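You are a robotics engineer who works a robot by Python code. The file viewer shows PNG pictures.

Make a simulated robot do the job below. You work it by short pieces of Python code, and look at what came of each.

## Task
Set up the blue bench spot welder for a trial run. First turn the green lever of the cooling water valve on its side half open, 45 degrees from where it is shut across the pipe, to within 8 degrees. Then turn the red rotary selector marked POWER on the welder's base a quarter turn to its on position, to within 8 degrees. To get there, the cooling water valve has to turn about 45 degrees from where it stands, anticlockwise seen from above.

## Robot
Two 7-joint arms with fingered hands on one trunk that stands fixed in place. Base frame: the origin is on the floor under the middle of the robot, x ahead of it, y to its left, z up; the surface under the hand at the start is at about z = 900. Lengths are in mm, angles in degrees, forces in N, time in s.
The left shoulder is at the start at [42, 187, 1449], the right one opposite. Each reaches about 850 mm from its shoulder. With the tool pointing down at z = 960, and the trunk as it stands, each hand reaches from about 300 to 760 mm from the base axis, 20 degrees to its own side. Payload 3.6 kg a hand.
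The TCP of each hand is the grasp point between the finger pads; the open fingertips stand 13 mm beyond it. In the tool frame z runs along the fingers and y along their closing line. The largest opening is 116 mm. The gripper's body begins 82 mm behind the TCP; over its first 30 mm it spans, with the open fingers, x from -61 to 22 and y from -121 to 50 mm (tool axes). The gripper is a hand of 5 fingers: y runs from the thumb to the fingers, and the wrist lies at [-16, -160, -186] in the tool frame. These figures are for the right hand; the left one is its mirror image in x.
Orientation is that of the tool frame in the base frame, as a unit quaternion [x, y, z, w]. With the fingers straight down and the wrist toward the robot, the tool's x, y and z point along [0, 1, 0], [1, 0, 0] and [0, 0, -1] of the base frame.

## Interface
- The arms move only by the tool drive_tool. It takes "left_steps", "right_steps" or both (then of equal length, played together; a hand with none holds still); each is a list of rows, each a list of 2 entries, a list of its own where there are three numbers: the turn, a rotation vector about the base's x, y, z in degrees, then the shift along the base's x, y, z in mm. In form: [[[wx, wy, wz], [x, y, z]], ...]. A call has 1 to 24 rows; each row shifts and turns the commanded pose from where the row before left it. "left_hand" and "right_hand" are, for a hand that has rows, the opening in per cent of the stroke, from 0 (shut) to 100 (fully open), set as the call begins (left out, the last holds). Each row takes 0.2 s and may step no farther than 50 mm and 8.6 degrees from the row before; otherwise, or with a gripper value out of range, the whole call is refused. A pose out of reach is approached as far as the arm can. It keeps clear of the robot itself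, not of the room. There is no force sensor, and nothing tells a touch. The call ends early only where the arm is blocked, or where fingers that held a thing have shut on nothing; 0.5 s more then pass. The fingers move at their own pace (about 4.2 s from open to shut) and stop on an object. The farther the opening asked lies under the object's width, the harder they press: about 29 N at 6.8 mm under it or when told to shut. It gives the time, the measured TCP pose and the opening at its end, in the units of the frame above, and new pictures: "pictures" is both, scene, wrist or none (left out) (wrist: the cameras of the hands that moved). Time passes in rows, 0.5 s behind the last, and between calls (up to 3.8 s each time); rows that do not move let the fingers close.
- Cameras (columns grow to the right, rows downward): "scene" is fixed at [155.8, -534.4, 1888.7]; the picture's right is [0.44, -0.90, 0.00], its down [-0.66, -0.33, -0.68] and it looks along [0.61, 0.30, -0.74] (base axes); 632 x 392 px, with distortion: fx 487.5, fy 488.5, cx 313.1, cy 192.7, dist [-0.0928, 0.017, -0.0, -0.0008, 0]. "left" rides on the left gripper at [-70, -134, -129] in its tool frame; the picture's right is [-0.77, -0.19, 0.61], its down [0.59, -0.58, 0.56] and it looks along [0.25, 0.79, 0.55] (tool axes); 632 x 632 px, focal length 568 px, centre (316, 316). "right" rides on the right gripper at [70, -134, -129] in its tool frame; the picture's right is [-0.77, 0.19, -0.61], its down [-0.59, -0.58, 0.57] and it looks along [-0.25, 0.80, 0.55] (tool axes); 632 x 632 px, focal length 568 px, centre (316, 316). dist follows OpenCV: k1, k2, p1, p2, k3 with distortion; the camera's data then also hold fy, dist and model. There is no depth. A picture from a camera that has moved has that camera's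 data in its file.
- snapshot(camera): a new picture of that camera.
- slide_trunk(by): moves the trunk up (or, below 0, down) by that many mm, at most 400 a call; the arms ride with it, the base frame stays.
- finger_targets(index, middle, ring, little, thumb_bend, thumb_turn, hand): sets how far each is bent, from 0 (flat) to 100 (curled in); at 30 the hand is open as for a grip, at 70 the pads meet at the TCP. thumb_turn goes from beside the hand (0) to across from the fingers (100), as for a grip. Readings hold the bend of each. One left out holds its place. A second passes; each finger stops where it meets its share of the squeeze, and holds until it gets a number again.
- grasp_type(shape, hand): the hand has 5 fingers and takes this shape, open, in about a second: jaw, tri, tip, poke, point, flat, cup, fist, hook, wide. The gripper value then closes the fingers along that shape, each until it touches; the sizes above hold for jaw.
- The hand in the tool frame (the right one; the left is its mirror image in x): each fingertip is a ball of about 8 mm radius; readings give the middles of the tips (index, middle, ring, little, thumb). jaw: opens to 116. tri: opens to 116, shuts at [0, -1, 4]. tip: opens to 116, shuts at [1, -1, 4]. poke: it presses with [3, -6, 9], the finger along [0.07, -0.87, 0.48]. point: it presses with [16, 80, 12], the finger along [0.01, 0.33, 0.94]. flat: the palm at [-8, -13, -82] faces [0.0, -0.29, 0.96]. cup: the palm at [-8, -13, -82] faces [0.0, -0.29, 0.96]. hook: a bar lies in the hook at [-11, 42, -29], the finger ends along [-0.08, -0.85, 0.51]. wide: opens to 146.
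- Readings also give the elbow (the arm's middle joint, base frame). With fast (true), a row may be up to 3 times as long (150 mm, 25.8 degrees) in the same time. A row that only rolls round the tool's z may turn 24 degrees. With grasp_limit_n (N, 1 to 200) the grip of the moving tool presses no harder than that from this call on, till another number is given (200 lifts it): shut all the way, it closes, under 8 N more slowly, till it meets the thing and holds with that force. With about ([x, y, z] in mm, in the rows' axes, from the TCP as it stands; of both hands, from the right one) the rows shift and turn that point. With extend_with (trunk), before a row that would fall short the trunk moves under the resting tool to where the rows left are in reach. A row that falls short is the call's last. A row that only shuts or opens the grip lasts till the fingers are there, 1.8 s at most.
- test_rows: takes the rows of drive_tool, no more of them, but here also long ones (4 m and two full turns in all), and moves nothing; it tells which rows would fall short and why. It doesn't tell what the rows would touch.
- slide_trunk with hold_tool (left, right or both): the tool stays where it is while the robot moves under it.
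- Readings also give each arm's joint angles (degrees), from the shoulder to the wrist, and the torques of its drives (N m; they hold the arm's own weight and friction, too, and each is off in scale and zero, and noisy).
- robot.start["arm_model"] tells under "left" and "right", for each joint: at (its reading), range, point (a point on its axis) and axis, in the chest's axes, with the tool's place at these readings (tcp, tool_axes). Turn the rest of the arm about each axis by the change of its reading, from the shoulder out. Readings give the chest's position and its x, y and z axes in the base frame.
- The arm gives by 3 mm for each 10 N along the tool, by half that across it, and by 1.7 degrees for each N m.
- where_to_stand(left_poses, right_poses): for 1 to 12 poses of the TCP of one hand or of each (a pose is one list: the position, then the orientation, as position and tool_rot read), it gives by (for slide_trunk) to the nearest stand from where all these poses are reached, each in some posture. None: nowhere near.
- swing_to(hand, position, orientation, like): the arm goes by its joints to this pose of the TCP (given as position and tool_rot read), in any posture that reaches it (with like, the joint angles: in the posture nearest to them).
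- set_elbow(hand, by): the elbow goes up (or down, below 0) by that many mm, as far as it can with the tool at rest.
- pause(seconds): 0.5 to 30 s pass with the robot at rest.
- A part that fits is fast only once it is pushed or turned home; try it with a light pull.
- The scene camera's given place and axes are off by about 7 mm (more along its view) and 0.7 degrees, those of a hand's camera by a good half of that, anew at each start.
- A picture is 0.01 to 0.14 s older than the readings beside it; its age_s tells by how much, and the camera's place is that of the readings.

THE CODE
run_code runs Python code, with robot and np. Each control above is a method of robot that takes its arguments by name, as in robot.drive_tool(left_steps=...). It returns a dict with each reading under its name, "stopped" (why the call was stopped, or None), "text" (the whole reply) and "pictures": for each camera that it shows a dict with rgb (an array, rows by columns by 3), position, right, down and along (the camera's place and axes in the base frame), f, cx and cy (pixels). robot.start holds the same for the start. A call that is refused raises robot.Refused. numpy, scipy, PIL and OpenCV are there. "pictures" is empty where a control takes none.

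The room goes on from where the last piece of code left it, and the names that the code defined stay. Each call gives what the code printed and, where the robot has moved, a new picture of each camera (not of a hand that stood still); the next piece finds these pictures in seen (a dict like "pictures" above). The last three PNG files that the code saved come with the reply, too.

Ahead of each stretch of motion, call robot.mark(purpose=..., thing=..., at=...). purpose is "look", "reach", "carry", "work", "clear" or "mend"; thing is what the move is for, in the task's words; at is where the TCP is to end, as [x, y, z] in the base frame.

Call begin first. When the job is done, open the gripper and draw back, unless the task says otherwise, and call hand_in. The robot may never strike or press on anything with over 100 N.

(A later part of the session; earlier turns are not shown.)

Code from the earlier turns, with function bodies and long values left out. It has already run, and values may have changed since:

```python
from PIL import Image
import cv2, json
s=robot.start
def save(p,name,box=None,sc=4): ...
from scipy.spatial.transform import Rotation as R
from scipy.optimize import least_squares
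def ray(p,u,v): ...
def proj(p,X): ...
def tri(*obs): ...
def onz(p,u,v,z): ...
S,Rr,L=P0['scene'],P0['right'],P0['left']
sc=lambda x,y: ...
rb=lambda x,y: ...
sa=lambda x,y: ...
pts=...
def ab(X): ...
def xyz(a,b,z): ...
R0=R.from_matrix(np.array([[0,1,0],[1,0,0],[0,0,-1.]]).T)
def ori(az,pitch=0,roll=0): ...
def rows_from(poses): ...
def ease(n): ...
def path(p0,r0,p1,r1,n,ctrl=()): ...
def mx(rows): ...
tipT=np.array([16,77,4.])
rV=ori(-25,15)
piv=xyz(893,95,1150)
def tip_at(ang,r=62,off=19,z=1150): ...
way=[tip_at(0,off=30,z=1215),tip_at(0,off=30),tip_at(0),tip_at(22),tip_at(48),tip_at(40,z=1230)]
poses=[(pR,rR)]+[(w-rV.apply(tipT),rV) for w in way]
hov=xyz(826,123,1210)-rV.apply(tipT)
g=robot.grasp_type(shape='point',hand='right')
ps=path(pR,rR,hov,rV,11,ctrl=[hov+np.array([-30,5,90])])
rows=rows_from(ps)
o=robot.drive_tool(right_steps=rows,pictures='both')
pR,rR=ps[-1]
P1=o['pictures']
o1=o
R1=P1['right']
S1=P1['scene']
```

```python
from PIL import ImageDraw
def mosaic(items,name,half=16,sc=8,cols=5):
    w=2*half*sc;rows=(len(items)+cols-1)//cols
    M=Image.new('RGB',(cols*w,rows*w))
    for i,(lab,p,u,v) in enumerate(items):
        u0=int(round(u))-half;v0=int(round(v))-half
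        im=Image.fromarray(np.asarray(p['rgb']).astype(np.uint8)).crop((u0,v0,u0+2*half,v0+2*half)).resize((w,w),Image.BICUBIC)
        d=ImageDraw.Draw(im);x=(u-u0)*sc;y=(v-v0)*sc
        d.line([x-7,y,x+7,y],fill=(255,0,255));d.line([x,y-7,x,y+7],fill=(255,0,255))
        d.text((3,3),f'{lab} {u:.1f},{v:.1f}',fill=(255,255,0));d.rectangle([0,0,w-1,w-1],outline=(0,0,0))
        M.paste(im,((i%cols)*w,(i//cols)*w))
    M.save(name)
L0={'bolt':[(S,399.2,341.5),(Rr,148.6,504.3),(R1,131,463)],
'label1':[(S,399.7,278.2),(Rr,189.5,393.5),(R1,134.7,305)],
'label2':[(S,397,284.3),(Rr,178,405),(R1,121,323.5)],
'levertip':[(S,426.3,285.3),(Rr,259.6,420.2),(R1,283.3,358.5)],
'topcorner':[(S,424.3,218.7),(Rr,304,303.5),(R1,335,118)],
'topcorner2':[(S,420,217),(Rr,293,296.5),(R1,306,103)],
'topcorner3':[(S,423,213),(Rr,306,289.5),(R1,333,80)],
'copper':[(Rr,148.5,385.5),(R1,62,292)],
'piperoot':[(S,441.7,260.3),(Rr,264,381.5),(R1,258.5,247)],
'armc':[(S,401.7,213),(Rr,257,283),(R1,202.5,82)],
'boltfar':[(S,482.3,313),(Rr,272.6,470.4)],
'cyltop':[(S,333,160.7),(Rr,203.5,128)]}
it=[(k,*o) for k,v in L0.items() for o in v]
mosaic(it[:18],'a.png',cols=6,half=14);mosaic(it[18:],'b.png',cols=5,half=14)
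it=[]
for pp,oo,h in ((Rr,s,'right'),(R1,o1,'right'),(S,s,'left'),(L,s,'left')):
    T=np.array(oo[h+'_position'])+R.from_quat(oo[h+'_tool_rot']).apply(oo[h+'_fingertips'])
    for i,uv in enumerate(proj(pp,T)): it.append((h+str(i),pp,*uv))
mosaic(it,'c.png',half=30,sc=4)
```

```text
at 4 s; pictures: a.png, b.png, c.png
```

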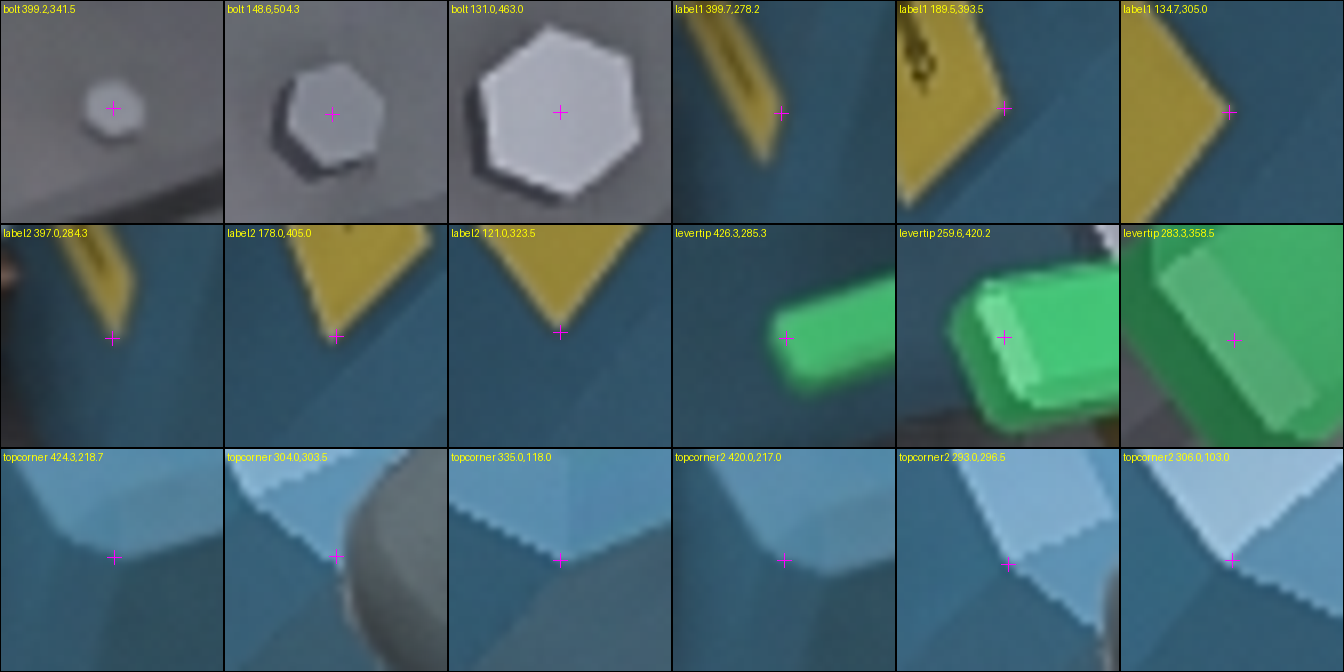

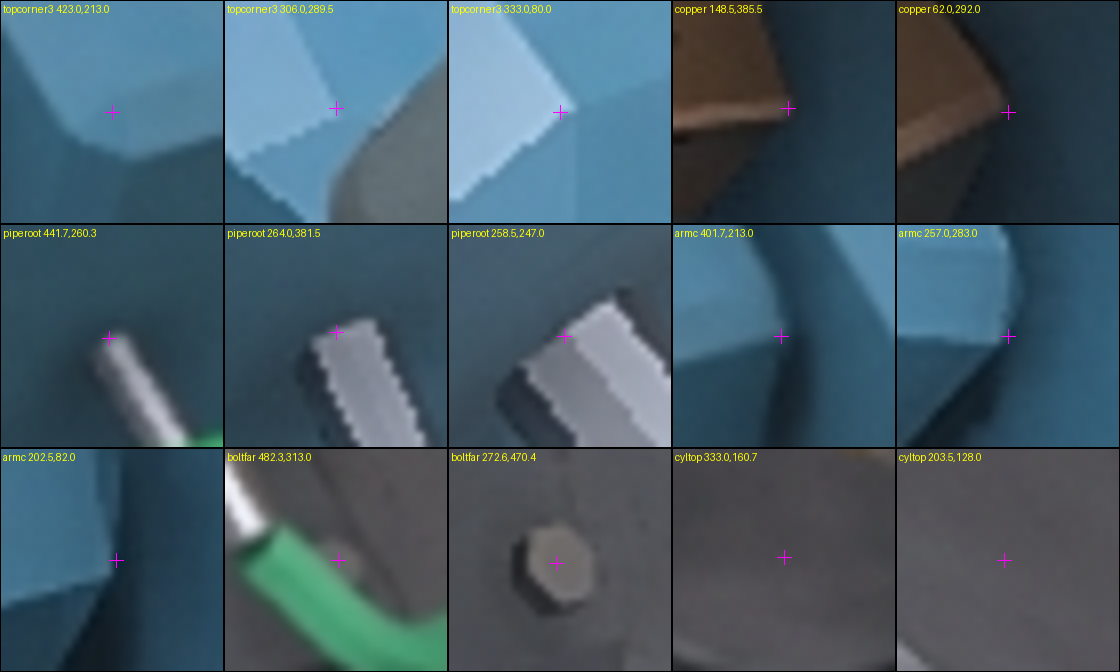

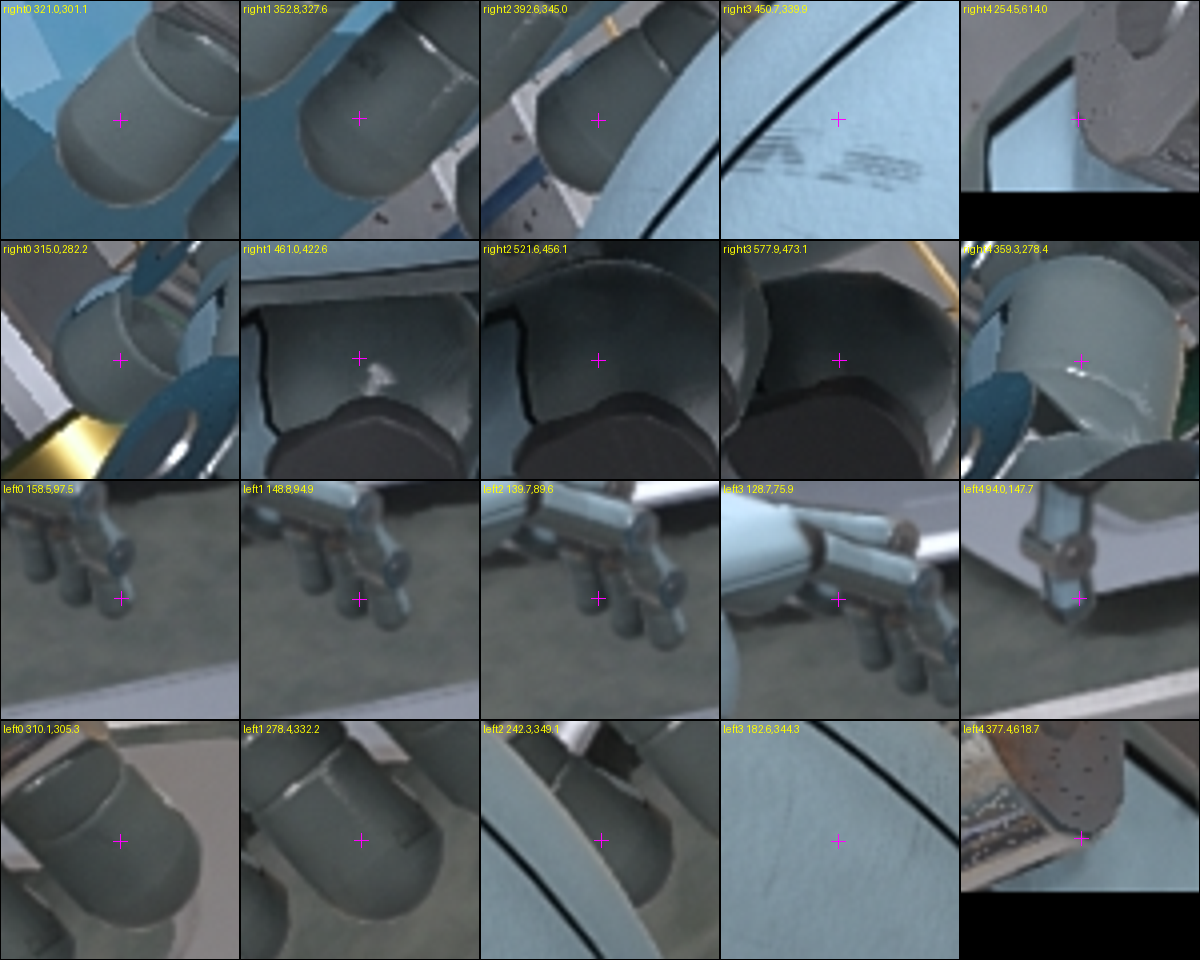

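```python
for p in (S,S1): p['cam']='scene'
for p in (Rr,R1): p['cam']='right'
L['cam']='left'
LM={'bolt':[(S,399.3,341.5),(Rr,149.1,504.4),(R1,131,462.8)],
'label1':[(S,399.7,277.6),(Rr,189.7,393.6),(R1,134.7,305)],
'label2':[(S,397.6,285),(Rr,177.4,406),(R1,121,323.3)],
'levertip':[(S,426.3,285.6),(Rr,259.9,420.5),(R1,283.3,358.5)],
'topcorner':[(S,425.8,219),(R1,335.8,118.5)],
'topcorner2':[(S,417.3,215.3),(Rr,293,296.5),(R1,305.5,103.6)],
'topcorner3':[(Rr,306,290.7),(R1,335.3,79.3)],
'copper':[(Rr,148.7,386.3),(R1,61.8,291)],
'piperoot':[(S,441.7,260.3),(Rr,264,381.5),(R1,258.5,247)],
'armc':[(S,401.7,213),(Rr,256.3,284.2),(R1,201.8,83.3)],
'boltfar':[(S,482.3,313),(Rr,273,470.5)],
'levertail':[sc(568,338),rb(603,400)],
'pipeend':[sc(575,648),rb(522,712)],
'cyltop':[(S,333,160.7),(Rr,203.5,128)],
'tablecorner':[sa(22,279),(L,451,517)],'brush':[sa(155,305),(L,527,441)]}
def tipsW(o,h): return np.array(o[h+'_position'])+R.from_quat(o[h+'_tool_rot']).apply(o[h+'_fingertips'])
TR=tipsW(s,'right');TL=tipsW(s,'left');TR1=tipsW(o1,'right')
KN=[(Rr,TR[0],321.5,306.3,2.5),(Rr,TR[1],353.5,332.3,2.5),(R1,TR1[0],314.5,282.4,2.5),
(S,TL[0],157,98,1),(S,TL[1],146.3,94.7,1),(S,TL[2],138.2,89.1,1),(S,TL[4],91.3,148,1.5),(L,TL[0],314.5,310.8,2.5),(L,TL[1],282.6,336.4,2.5)]
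CAMS=['scene','right','left']
def corr(p,c):
    q=dict(p);M=np.stack([p['right'],p['down'],p['along']],1)
    q['position']=np.array(p['position'])+M@c[:3];M=M@R.from_rotvec(c[3:6],degrees=True).as_matrix()
    q['right'],q['down'],q['along']=M.T;return q
def BA(LM,KN,verbose=True,extra=None):
    keys=list(LM);X0=np.array([tri(*LM[k])[0] for k in keys])
    pics=[]
    for v in LM.values():
        for p,_,_ in v:
            if p['cam']!='scene' and not any(p is q for q in pics): pics.append(p)
    n=len(pics)
    def cp(p,x):
        c=x[6*CAMS.index(p['cam']):][:6].copy()
        for i,q in enumerate(pics):
            if q is p: c=c+x[18+6*i:24+6*i]
        return corr(p,c)
    def f(x):
        r=[x[:6]/[4,4,7,.45,.45,.45],x[6:12]/[2.5,2.5,3.5,.3,.3,.3],x[12:18]/[2.5,2.5,3.5,.3,.3,.3],x[18:18+6*n]/np.tile([.5,.5,.5,.1,.1,.1],n)]
        X=x[18+6*n:].reshape(-1,3)
        for k,Xk in zip(keys,X):
            for p,u,v in LM[k]: r.append((proj(cp(p,x),Xk)[0]-[u,v])/0.6)
        for p,Xk,u,v,sg in KN: r.append((proj(cp(p,x),Xk)[0]-[u,v])/sg)
        if extra: r.append(np.array(extra(dict(zip(keys,X)))))
        return np.concatenate(r)
    sol=least_squares(f,np.r_[np.zeros(18+6*n),X0.ravel()],loss='soft_l1',f_scale=2)
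    x=sol.x;X=dict(zip(keys,x[18+6*n:].reshape(-1,3)))
    C={c:x[6*i:6*i+6] for i,c in enumerate(CAMS)}
    if verbose:
        print('cost',sol.cost,{c:np.round(v,2).tolist() for c,v in C.items()})
        for k in keys: print(k,X[k],ab(X[k]),[round(float(np.linalg.norm(proj(cp(p,x),X[k])[0]-[u,v])),1) for p,u,v in LM[k]])
    return C,X
ex=lambda X:[(X['bolt'][2]-X['boltfar'][2])/.5,(X['levertip'][2]-X['levertail'][2])/1,(X['topcorner'][2]-X['topcorner2'][2])/.5,(X['piperoot'][2]-X['pipeend'][2])/1.5]
C,X=BA(LM,KN,extra=ex)
cc=lambda p:corr(p,C[p['cam']])
az=lambda d:np.degrees(np.arctan2(d[1],d[0]))
print(az(X['boltfar']-X['bolt']),az(X['levertail']-X['levertip']),az(X['piperoot']-X['pipeend']))
zt=X['levertip'][2]
for uv in ((262,745),(380,900),(447,600),(567,748),(225,785),(335,925)): print(uv,ab(onz(cc(R1),230+uv[0]/6,220+uv[1]/6,zt-1)))
```

```text
cost 12.642018405207068 {'scene': [-0.62, -1.91, 1.22, 0.12, 0.32, -0.59], 'right': [-0.53, -0.88, 4.32, 0.07, 0.13, -0.06], 'left': [-1.77, -1.57, -0.84, 0.05, 0.05, 0.18]}
bolt [ 645.1 -500.5  948.4] [810.  102.3 948.4] [0.3, 0.2, 0.0]
label1 [ 715.3 -457.5 1065.9] [ 829.2  182.3 1065.9] [0.6, 0.1, 0.1]
label2 [ 714.5 -457.2 1037.5] [ 828.6  181.9 1037.5] [0.2, 0.1, 0.1]
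levertip [ 658.6 -514.1 1155.4] [ 829.2  102.2 1155.4] [0.3, 0.3, 0.1]
topcorner [ 710.6 -474.6 1262.3] [ 838.   166.8 1262.3] [0.4, 0.1]
topcorner2 [ 710.3 -460.7 1262.4] [ 828.   176.5 1262.4] [0.7, 0.3, 0.2]
topcorner3 [ 715.9 -466.8 1273.4] [ 836.3  176.1 1273.4] [0.2, 0.1]
copper [ 747.7 -421.9  998.7] [827.  230.4 998.7] [0.0, 0.0]
piperoot [ 758.2 -521.4 1107.5] [ 904.9  167.5 1107.5] [0.9, 0.5, 0.3]
armc [ 729.2 -430.  1234.6] [ 819.6  211.6 1234.6] [0.3, 0.3, 0.1]
boltfar [ 788.  -640.7  948.3] [1010.2  104.1  948.3] [0.2, 0.1]
levertail [ 722.6 -578.1 1155.4] [ 919.7  102.1 1155.4] [0.2, 0.1]
pipeend [ 677.3 -604.1 1107.4] [ 906.1   51.8 1107.4] [0.1, 0.1]
cyltop [ 675.4 -314.1 1357.1] [ 699.7  255.5 1357.1] [0.7, 0.3]
tablecorner [801.3  95.  913.4] [499.5 633.8 913.4] [0.8, 0.3]
brush [812.8 -42.4 947.1] [604.7 544.8 947.1] [1.2, 0.4]
-44.47447816310018 -45.00697464570055 45.59850392025984
(262, 745) [ 830.9  111.2 1154.4]
(380, 900) [ 830.9   94.4 1154.4]
(447, 600) [ 857.8  111.3 1154.4]
(567, 748) [ 858.6   93.8 1154.4]
(225, 785) [ 825.2  110.4 1154.4]
(335, 925) [ 825.5   95.2 1154.4]
at 4 s; pictures: none, as the robot has not moved
```

```python
piv=xyz(905.5,102.6,1150);tipT=np.array([16,77,5.])
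def tip_at(ang,r=62,off=16.5,z=1147):
    th=np.radians(135.3+ang);u=np.array([np.cos(th),np.sin(th),0]);n=np.array([np.sin(th),-np.cos(th),0])
    q=piv+r*u+off*n;q[2]=z;return q
tc=lambda w:w-rV.apply(tipT)
g0=tc(tip_at(0,off=25))
ps=path(pR,rR,g0,rV,5,ctrl=[g0+[0,0,40]])
robot.mark(purpose="reach",thing="green lever of the cooling water valve",at=g0.tolist())
o=robot.drive_tool(right_steps=rows_from(ps),pictures='both');pR,rR=ps[-1]
print(o['stopped'],o['right_position'],g0,o['right_fingertips'][0],o['right_joint torques']);P2=o['pictures'];o2=o
if o['stopped'] is None and np.linalg.norm(np.array(o['right_position'])-g0)<3:
    ps=[(pR,rR),(tc(tip_at(0,off=21)),rV),(tc(tip_at(0)),rV)]+[(tc(tip_at(a)),rV) for a in (5,10.5,16,21.5,27,32,37,41,43.5,45)]
    robot.mark(purpose="work",thing="green lever of the cooling water valve",at=ps[-1][0].tolist())
    o=robot.drive_tool(right_steps=rows_from(ps),pictures='both');pR,rR=ps[-1]
    print(o['stopped'],o['right_position'],pR,o['right_tool_rot'],o['right_fingertips'][0],o['right_joint torques']);P3=o['pictures'];o3=o
    save(P2['right'],'a.png',(180,120,480,420),3)
    save(P3['right'],'b.png',(180,120,480,420),4)
    save(P3['scene'],'c.png',(400,230,530,350),8)
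```

```text
None [612.7, -490.2, 1171.2] [ 613.4 -490.  1171.8] [16.0, 77.0, 5.1] [14.76, 12.68, 7.14, 3.44, -0.42, 1.01, 0.11]
None [579.8, -532.7, 1173.0] [ 577.8 -535.2 1171.8] [0.831, 0.54, -0.069, -0.109] [14.9, 75.9, 4.5] [10.72, 17.6, 6.76, 0.86, -1.67, 0.21, 0.17]
at 9 s; pictures: scene, right, a.png, b.png, c.png
```

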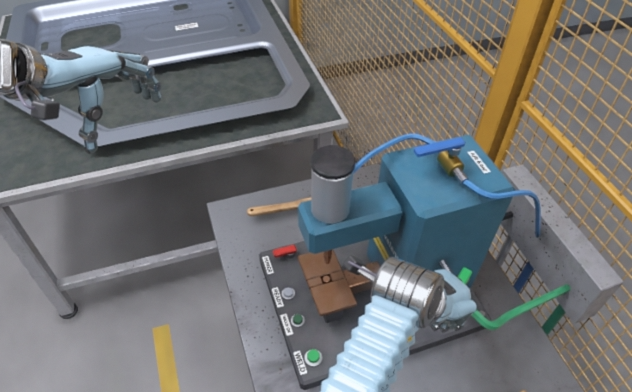

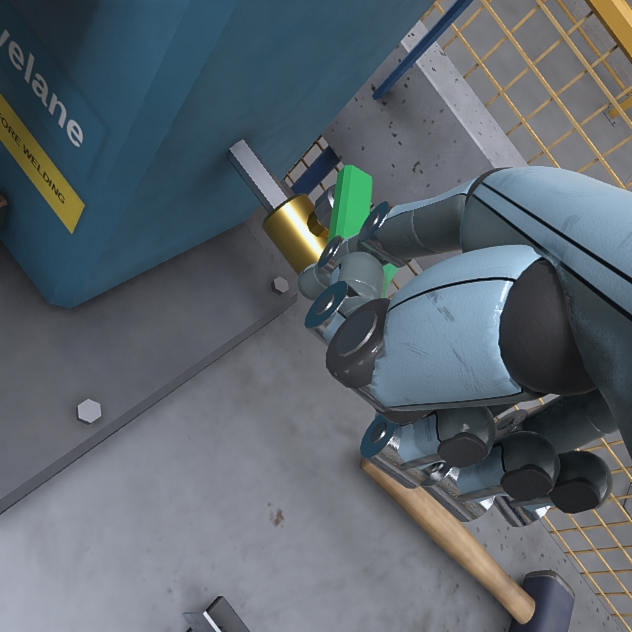

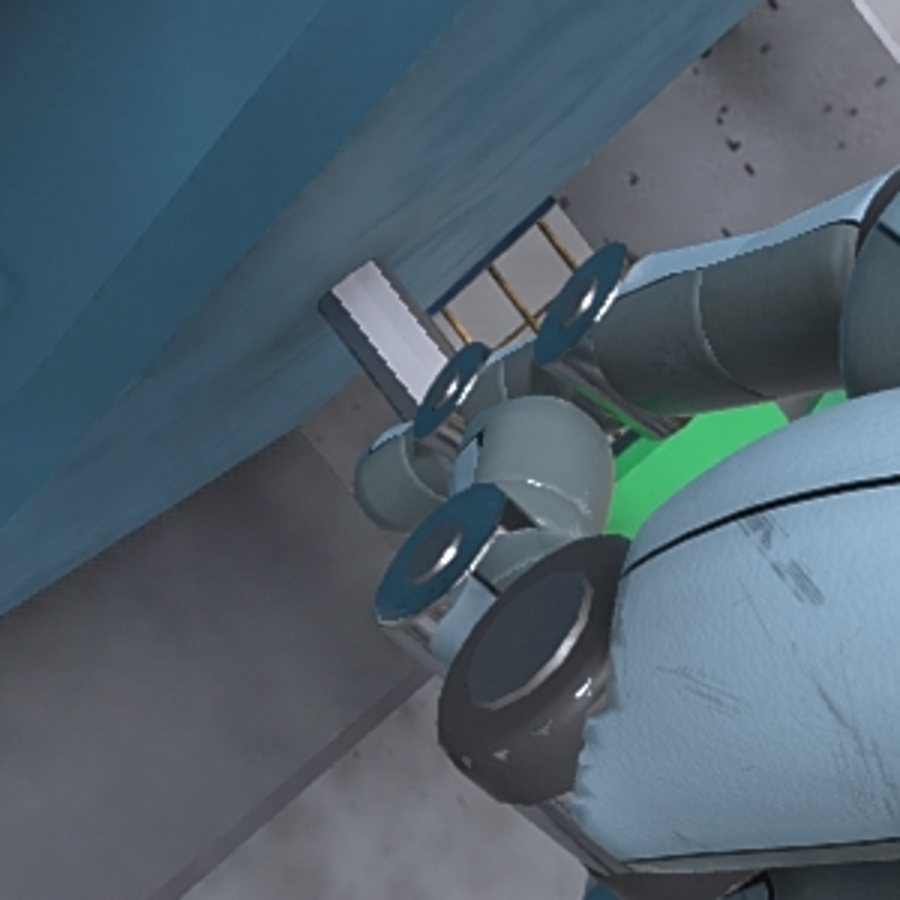

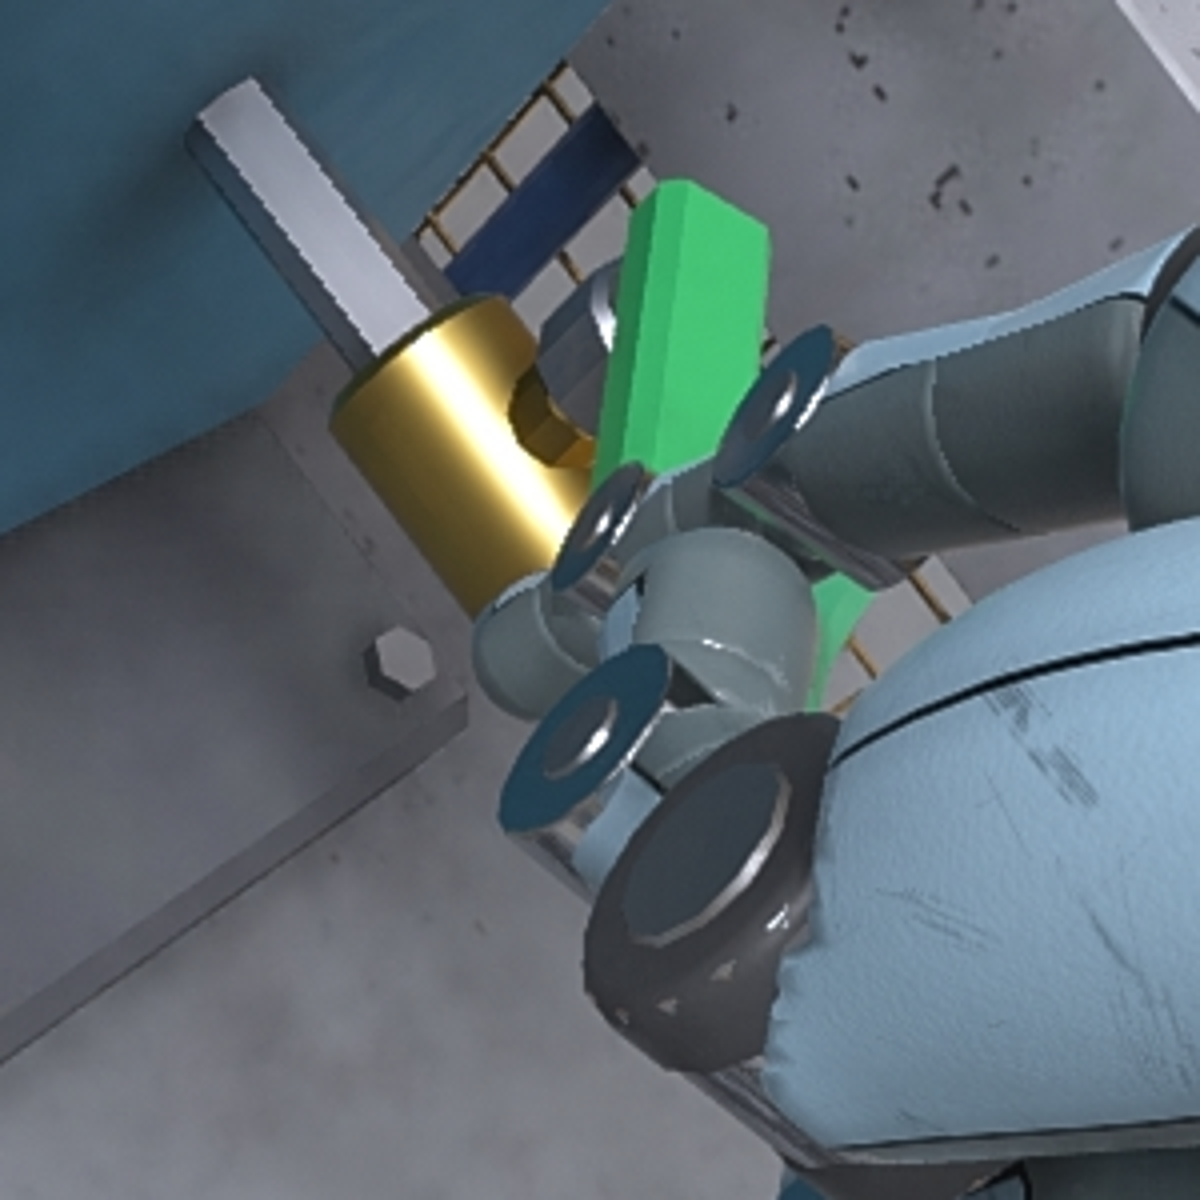

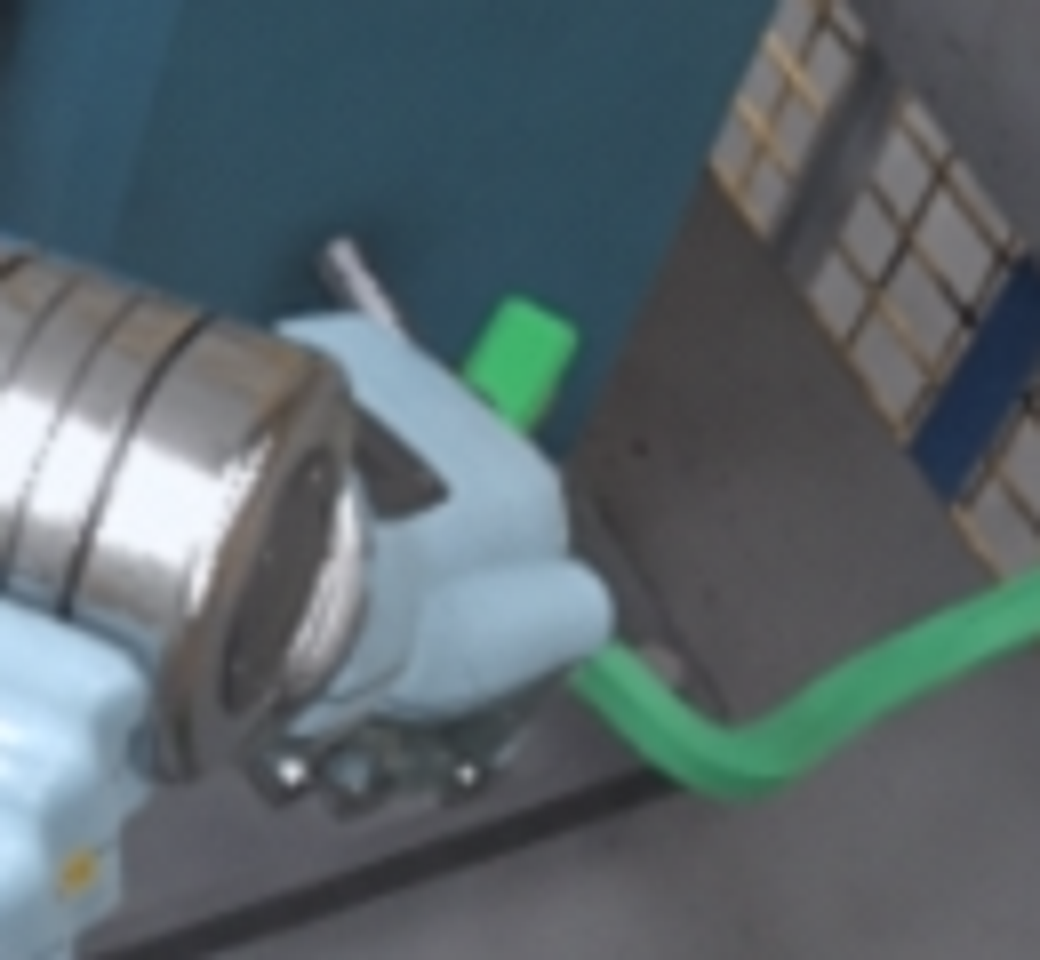

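```python
R3=P3['right'];R3['cam']='right';S3=P3['scene'];S3['cam']='scene'
f=lambda x,y,z:onz(cc(R3),180+x/4,120+y/4,z)
for a,b,z in (((690,186),(652,462),1156),((660,190),(620,458),1153),((634,215),(592,480),1146)):
    A,B=f(*a,z),f(*b,z);print(A,B,az(A-B),'turned',az(A-B)+44.7)
A,B=f(255,80,1108),f(432,315,1108);print('pipe',az(A-B))
A,B=f(200,122,1108),f(378,358,1108);print('pipe',az(A-B))
t=tipsW(o3,'right')[0];print(t,tip_at(45),tip_at(40))
save(S3,'a.png',(255,235,315,280),18)
save(S3,'b.png',(235,190,415,392),6)
```

```text
[ 723.2 -566.7 1156. ] [ 677.6 -559.3 1156. ] -9.183825688515272 turned 35.51617431148473
[ 723.6 -564.2 1153. ] [ 679.1 -556.9 1153. ] -9.240912499652845 turned 35.45908750034716
[ 725.3 -565.1 1146. ] [ 680.6 -557.8 1146. ] -9.308096203143807 turned 35.3919037968562
pipe 45.399106356311194
pipe 45.434309035764024
[ 651.9 -548.4 1149.3] [ 650.7 -551.6 1147. ] [ 652.4 -546.2 1147. ]
at 9 s; pictures: a.png, b.png
```

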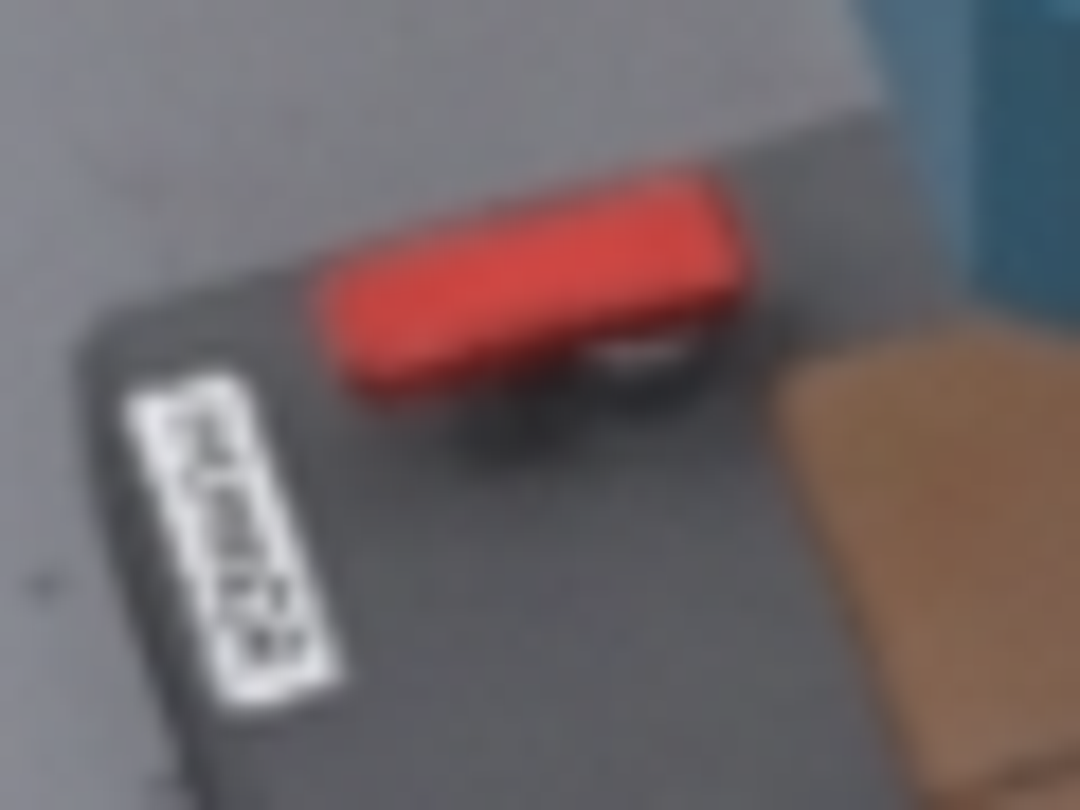

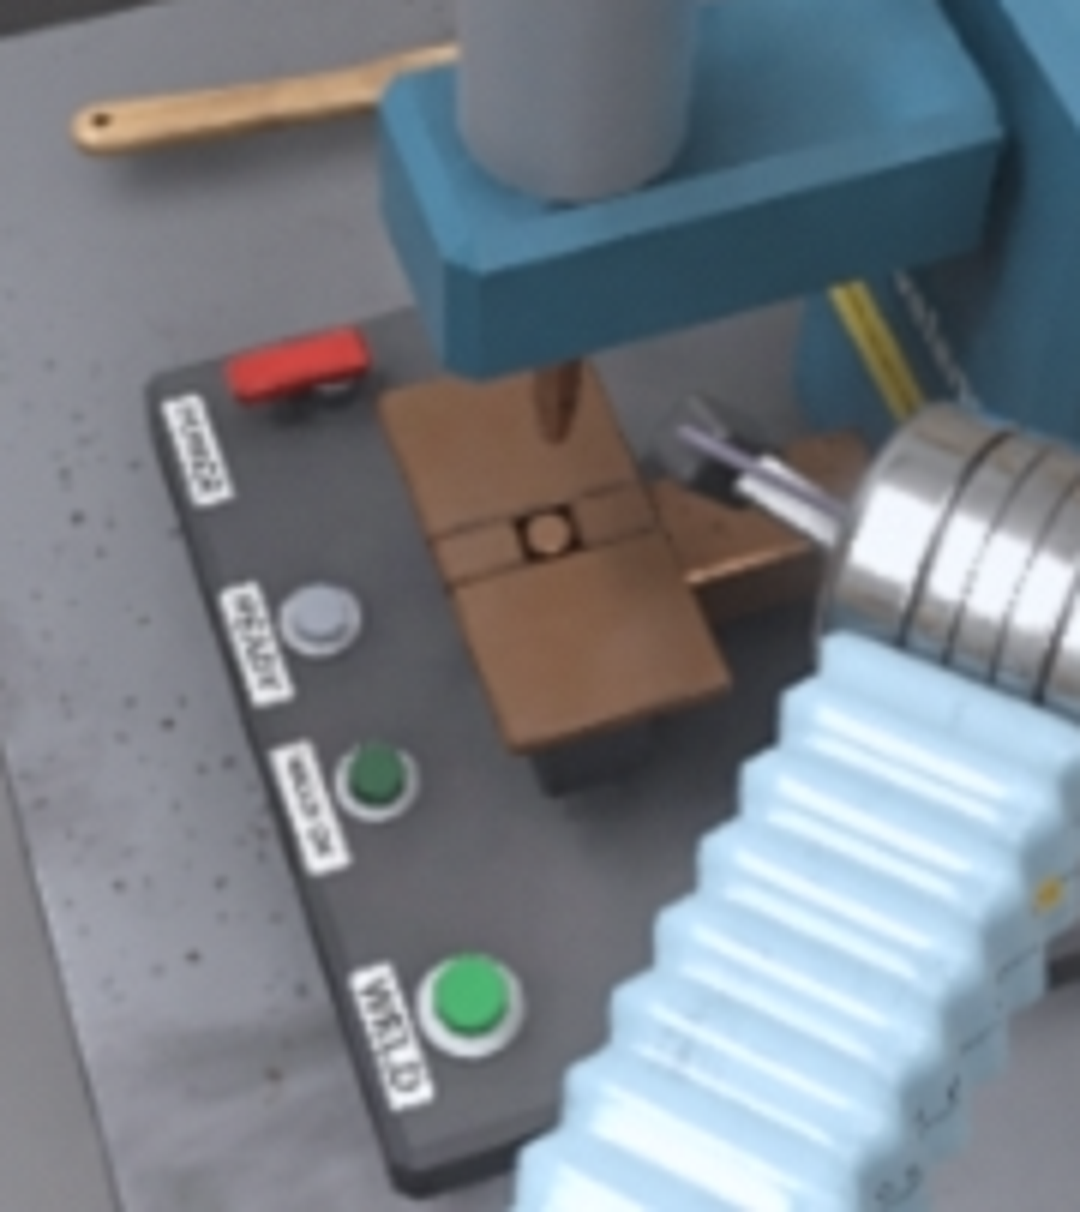

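```python
ps=[(pR,rR)]+[(tc(tip_at(a)),rV) for a in (48,51.5,54.5)]
robot.mark(purpose="work",thing="green lever of the cooling water valve",at=ps[-1][0].tolist())
o=robot.drive_tool(right_steps=rows_from(ps),pictures='both');pR,rR=ps[-1]
print(o['stopped'],o['right_position'],pR,o['right_tool_rot'],o['right_fingertips'][0],o['right_joint torques']);P4=o['pictures'];o4=o
R4=P4['right'];R4['cam']='right';S4=P4['scene'];S4['cam']='scene'
save(R4,'b.png',(180,120,480,420),4)
```

```text
None [576.6, -541.7, 1171.9] [ 575.9 -545.6 1171.8] [0.831, 0.541, -0.069, -0.11] [16.3, 76.6, 5.1] [10.53, 17.49, 7.01, 0.54, -1.91, 0.66, 0.29]
at 10 s; pictures: scene, right, b.png
```

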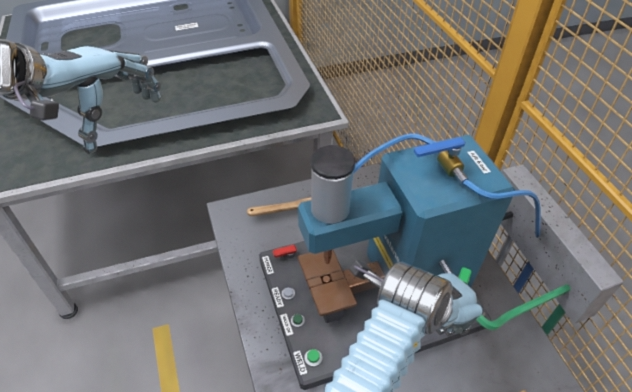

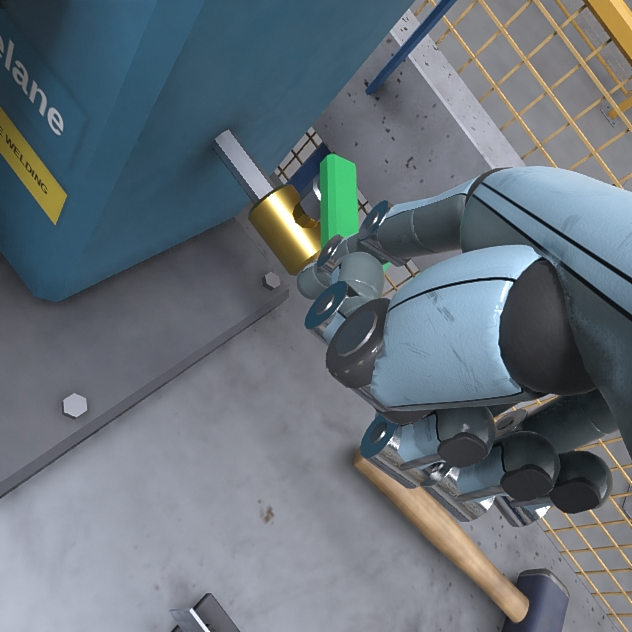

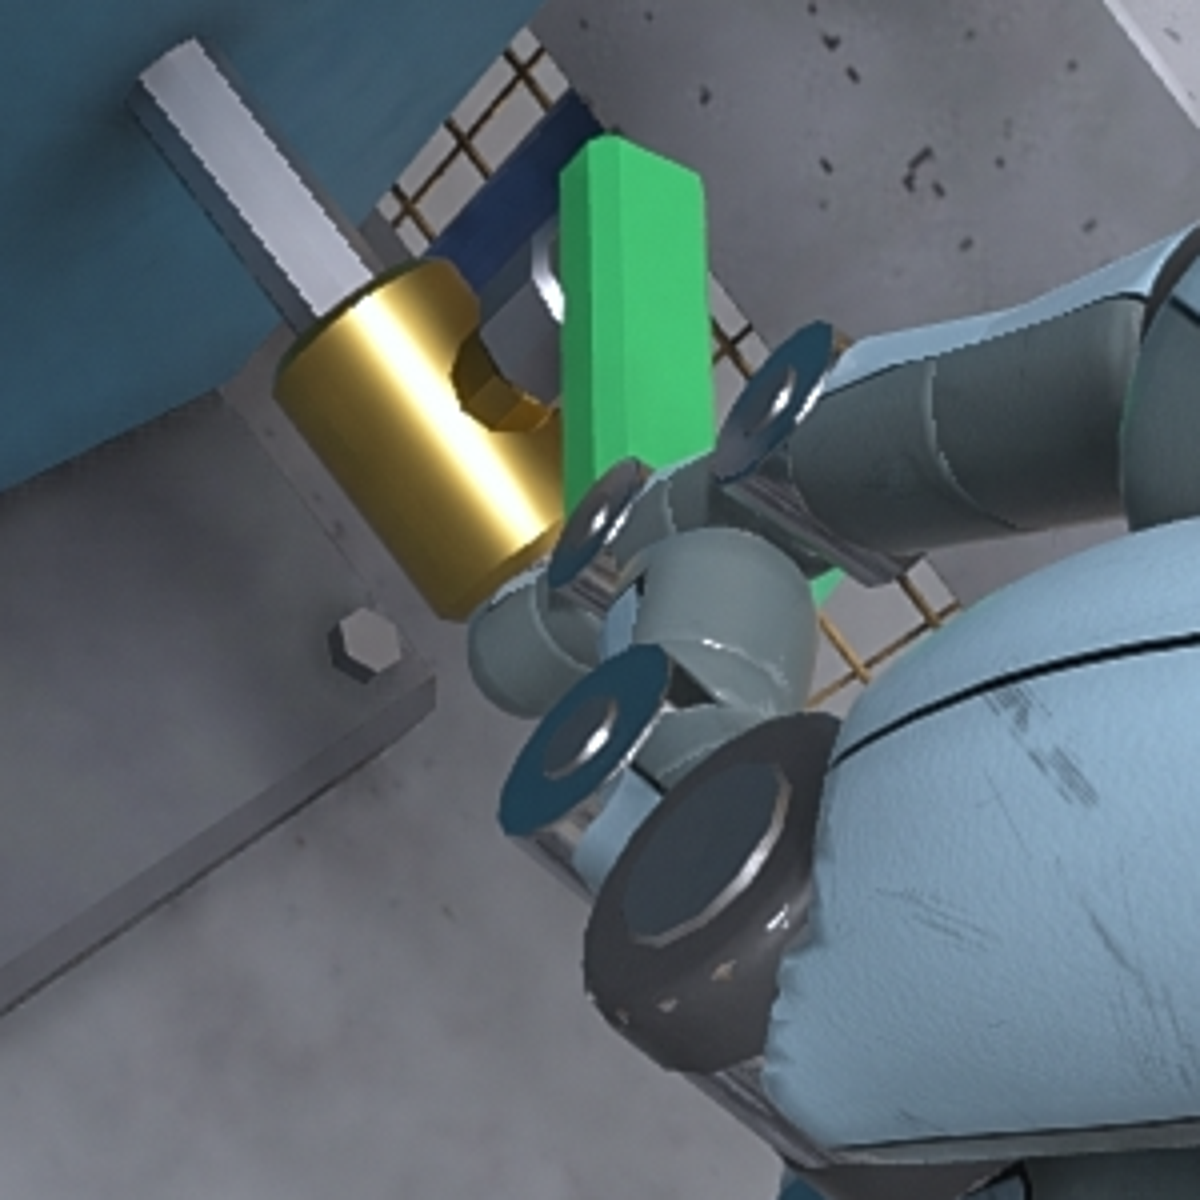

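```python
f=lambda x,y,z:onz(cc(R4),180+x/4,120+y/4,z)
for a,b,z in (((619,145),(628,455),1156),((589,147),(597,470),1153),((560,180),(565,510),1146),((704,185),(714,445),1154)):
    A,B=f(*a,z),f(*b,z);print(A,B,az(A-B),'turned',az(A-B)+44.6)
# average several scene pictures (robot at rest)
ims=[np.asarray(p['rgb'],float) for p in (S1,P2['scene'],S3,S4)]
for i in range(8):
    q=robot.snapshot(camera='scene');ims.append(np.asarray(q['pictures']['scene']['rgb'],float))
Sav=dict(S4);Sav['rgb']=np.mean(ims,0)
crop=np.clip((Sav['rgb'][235:280,255:315]-20)*1.8,0,255).astype(np.uint8)
Image.fromarray(crop).resize((1200,900),Image.LANCZOS).save('a.png')
def rect(p,z,a0,a1,b0,b1,sc=4):
    A,B=np.meshgrid(np.arange(a1,a0,-1/sc),np.arange(b1,b0,-1/sc),indexing='ij')
    W=np.stack([(A+B)/2**.5,(B-A)/2**.5,np.full(A.shape,z)],-1).reshape(-1,3)
    uv=(proj(p,W)-.5).reshape(*A.shape,2).astype(np.float32)
    im=Image.fromarray(cv2.remap(np.clip(p['rgb'],0,255).astype(np.uint8),uv[...,0],uv[...,1],cv2.INTER_CUBIC))
    d=ImageDraw.Draw(im)
    for a in range(a0,a1,20): d.text((0,(a1-a)*sc-5),'- %d'%a,fill=(255,255,0))
    for b in range(b0,b1,20): d.text(((b1-b)*sc,0),'|%d'%b,fill=(255,255,0))
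    return im
rect(cc(Sav),944,560,780,80,460,3).save('b.png')
g=lambda x,y,z:ab(onz(cc(S4),255+x/18,235+y/18,z))
for z in (944,955,965,975,985,995): print(z,'foot',g(515,425,z),'hub',g(640,350,z),'tip',g(335,325,z),'tail',g(728,225,z),'corner',g(85,325,z))
g=lambda x,y,z:ab(onz(cc(S4),235+x/6,190+y/6,z))
print(tri((cc(S4),235+548/6,190+535/6),(cc(Rr),43.5,368.5)))
for xy in ((378,395),(590,355),(510,745),(730,682),(548,535)): print(g(*xy,1018))
```

```text
[ 723.1 -565.  1156. ] [ 675.7 -565.1 1156. ] 0.1007927579309123 turned 44.70079275793091
[ 724.  -562.5 1153. ] [ 674.6 -562.8 1153. ] 0.317207826684284 turned 44.91720782668428
[ 724.2 -562.8 1146. ] [ 673.3 -563.  1146. ] 0.2449942744770537 turned 44.84499427447705
[ 725.5 -579.6 1154. ] [ 684.1 -579.2 1154. ] -0.6528073940813518 turned 43.94719260591865
944 foot [640.5 380.3 944. ] hub [659.5 386.7 944. ] tip [622.4 402.9 944. ] tail [676.4 402.6 944. ] corner [591.1 412.9 944. ]
955 foot [638.8 372.8 955. ] hub [657.5 379.1 955. ] tip [620.8 395.1 955. ] tail [674.2 394.8 955. ] corner [589.9 405.  955. ]
965 foot [637.1 365.9 965. ] hub [655.6 372.2 965. ] tip [619.4 388.  965. ] tail [672.2 387.7 965. ] corner [588.8 397.8 965. ]
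975 foot [635.5 359.1 975. ] hub [653.8 365.3 975. ] tip [618.  380.9 975. ] tail [670.2 380.6 975. ] corner [587.7 390.7 975. ]
985 foot [633.9 352.3 985. ] hub [652.  358.4 985. ] tip [616.6 373.9 985. ] tail [668.2 373.6 985. ] corner [586.6 383.5 985. ]
995 foot [632.3 345.4 995. ] hub [650.2 351.5 995. ] tip [615.2 366.8 995. ] tail [666.2 366.5 995. ] corner [585.5 376.3 995. ]
(array([ 674.4, -315.5, 1015.1]), [0.0, 0.0])
[ 660.4  327.2 1018. ]
[ 739.6  320.3 1018. ]
[ 660.2  178.8 1018. ]
[ 738.3  178.1 1018. ]
[ 699.3  252.  1018. ]
at 10 s; pictures: a.png, b.png
```

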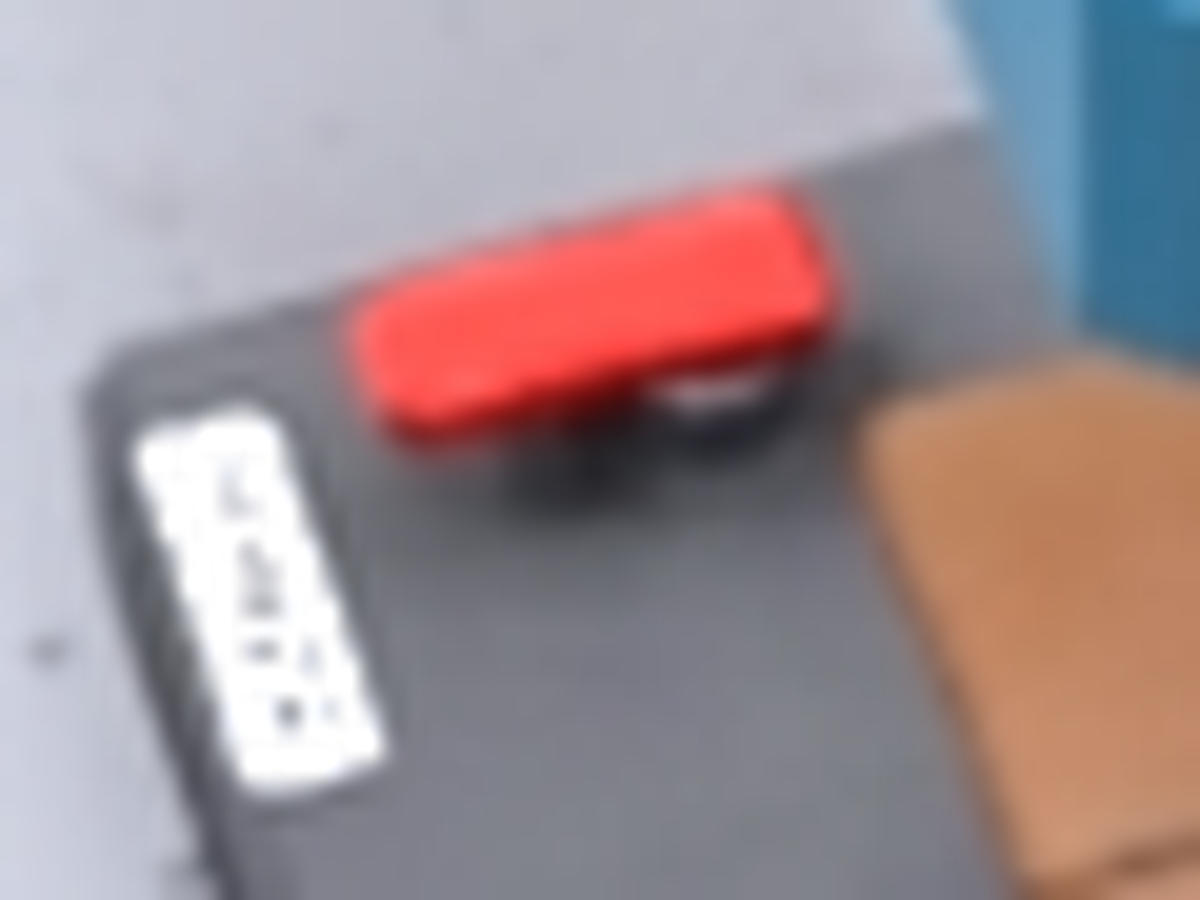

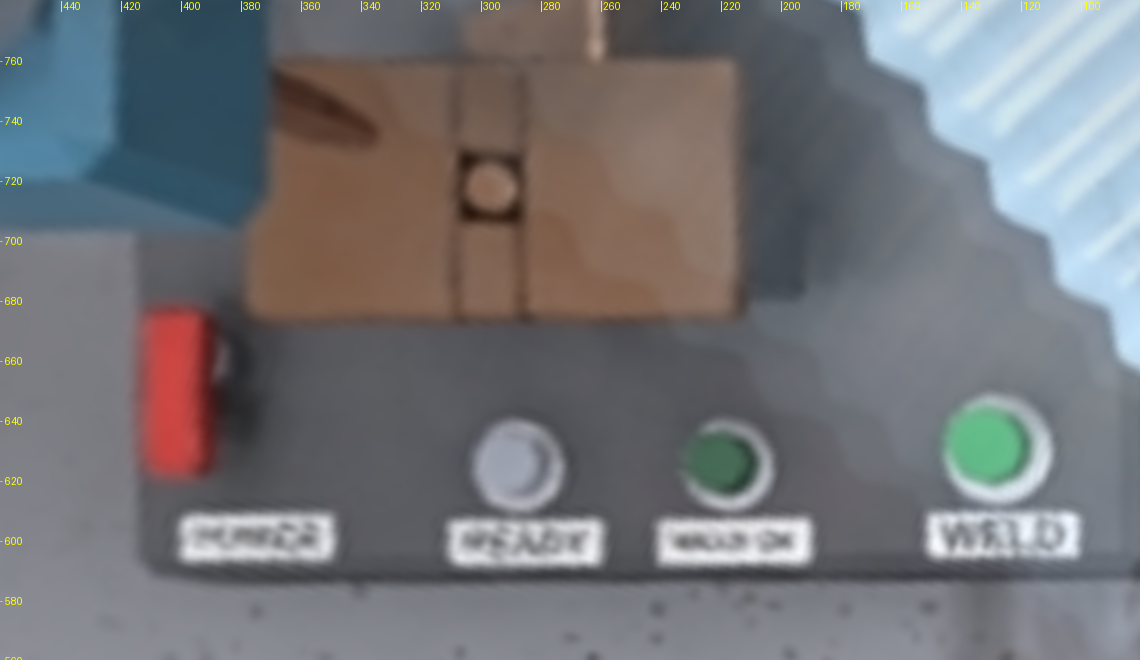

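```python
sp=xyz(654,375,975)
def stip(ang,side,r=30,off=16,z=974):
    # side=+1: finger pushes anticlockwise, -1: clockwise
    th=np.radians(135.4+ang);u=np.array([np.cos(th),np.sin(th),0]);n=np.array([np.sin(th),-np.cos(th),0])*side
    q=sp+r*u+off*n;q[2]=z;return q
for azm,pit in ((-25,15),(-35,15),(-45,15),(-15,15),(-25,5),(-40,5),(-55,10)):
    r=ori(azm,pit)
    W=[stip(0,-1,off=25),stip(-45,-1),stip(-100,-1),stip(0,1,off=25),stip(45,1),stip(100,1),stip(0,-1,z=1040)]
    poses=[list(map(float,np.r_[w-r.apply(tipT),r.as_quat()])) for w in W]
    try:
        q=robot.where_to_stand(right_poses=poses);print(azm,pit,q['text'])
    except Exception as e: print(e)
    p=np.array(poses[2][:3]);print('  wrist',p+r.apply([-16,-160,-186]),'cam',p+r.apply([70,-134,-129]))
print(o4['text'])
```

```text
-25 15 by: -300.0
  wrist [ 566.6 -120.  1219.8] cam [ 612.3  -46.4 1158. ]
-35 15 by: -300.0
  wrist [ 577.4  -90.1 1219.8] cam [ 635.2  -25.6 1158. ]
-45 15 by: -400.0
  wrist [ 593.3  -62.6 1219.8] cam [ 661.4   -9.1 1158. ]
-15 15 by: -300.0
  wrist [ 561.1 -151.3 1219.8] cam [ 593.4  -70.9 1158. ]
-25 5 by: -200.0
  wrist [ 530.4 -103.1 1184.9] cam [ 585.7  -34.  1125.9]
-40 5 by: -500.0
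  wrist [ 554.1  -50.3 1184.9] cam [ 625.4    2.1 1125.9]
-55 10 by: -400.0
  wrist [ 601.7  -21.2 1203.3] cam [ 681.2   15.3 1142.6]
clock: 10.4
left_position: [534.3, -35.6, 1442.2]
left_tool_rot: [0.707, 0.708, 0.0, -0.001]
left_gripper_width: 116.0
left_shape: jaw
left_bend: [30.0, 30.0, 30.0, 30.0, 30.0, 98.0]
left_fingertips: [[-8.8, 66.2, 4.7], [10.2, 65.6, 5.3], [27.9, 66.2, 1.0], [43.8, 66.4, -19.9], [-0.3, -66.7, 4.2]]
left_joint angles: [90.9, 31.1, -43.9, 100.2, 49.0, -109.1, 69.1]
left_joint torques: [17.42, 3.96, 6.98, -0.95, -1.34, 0.53, 0.31]
left_elbow: [347.1, 229.9, 1488.5]
right_position: [576.6, -541.7, 1171.9]
right_tool_rot: [0.831, 0.541, -0.069, -0.11]
right_gripper_width: 107.8
right_shape: point
right_bend: [24.0, 100.0, 100.0, 100.0, 100.0, 88.0]
right_fingertips: [[16.3, 76.6, 5.1], [-10.8, -27.1, -53.9], [-26.1, -31.0, -59.7], [-38.3, -32.0, -66.6], [18.3, 29.3, -36.9]]
right_joint angles: [40.2, 67.0, -22.0, 61.4, 59.1, -66.0, 18.6]
right_joint torques: [10.53, 17.49, 7.01, 0.54, -1.91, 0.66, 0.29]
right_elbow: [190.6, -452.9, 1365.4]
right joints allow a turn about the tool's z of: [60.0, -30.0]
trunk travel left (down, up): [-622.0, 141.0]
chest position: [2.7, 1.0, 1429.5]
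chest axes: [[1.0, 0.0002, -0.0058], [-0.0002, 1.0, -0.0005], [0.0058, 0.0005, 1.0]]
at 10 s; pictures: scene
```

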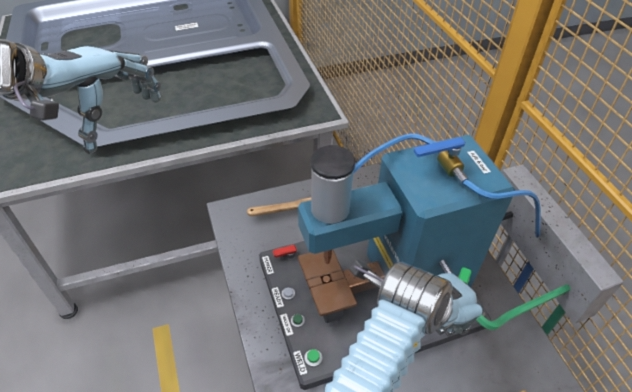

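```python
for azm,pit in ((-10,5),(-15,5),(-20,5),(-25,5),(-10,10),(-15,10),(-20,10),(-20,0),(-25,0),(-5,15)):
    r=ori(azm,pit)
    W=[xyz(560,300,1120),stip(0,-1,z=1040),stip(0,-1,off=25),stip(-45,-1),stip(-100,-1),stip(0,1,off=25),stip(45,1),stip(100,1)]
    poses=[(pR,rR),(pR+[-100,20,30],rV)]+[(w-r.apply(tipT),r) for w in W]
    q=robot.test_rows(right_steps=rows_from(poses));print(azm,pit,q['text'].split('right fingertips')[0])
```

```text
-10 5 every row is in reach

-15 5 every row is in reach

-20 5 every row is in reach

-25 5 every row is in reach

-10 10 every row is in reach

-15 10 every row is in reach

-20 10 every row is in reach

-20 0 every row is in reach

-25 0 every row is in reach

-5 15 every row is in reach
at 10 s; pictures: scene
```

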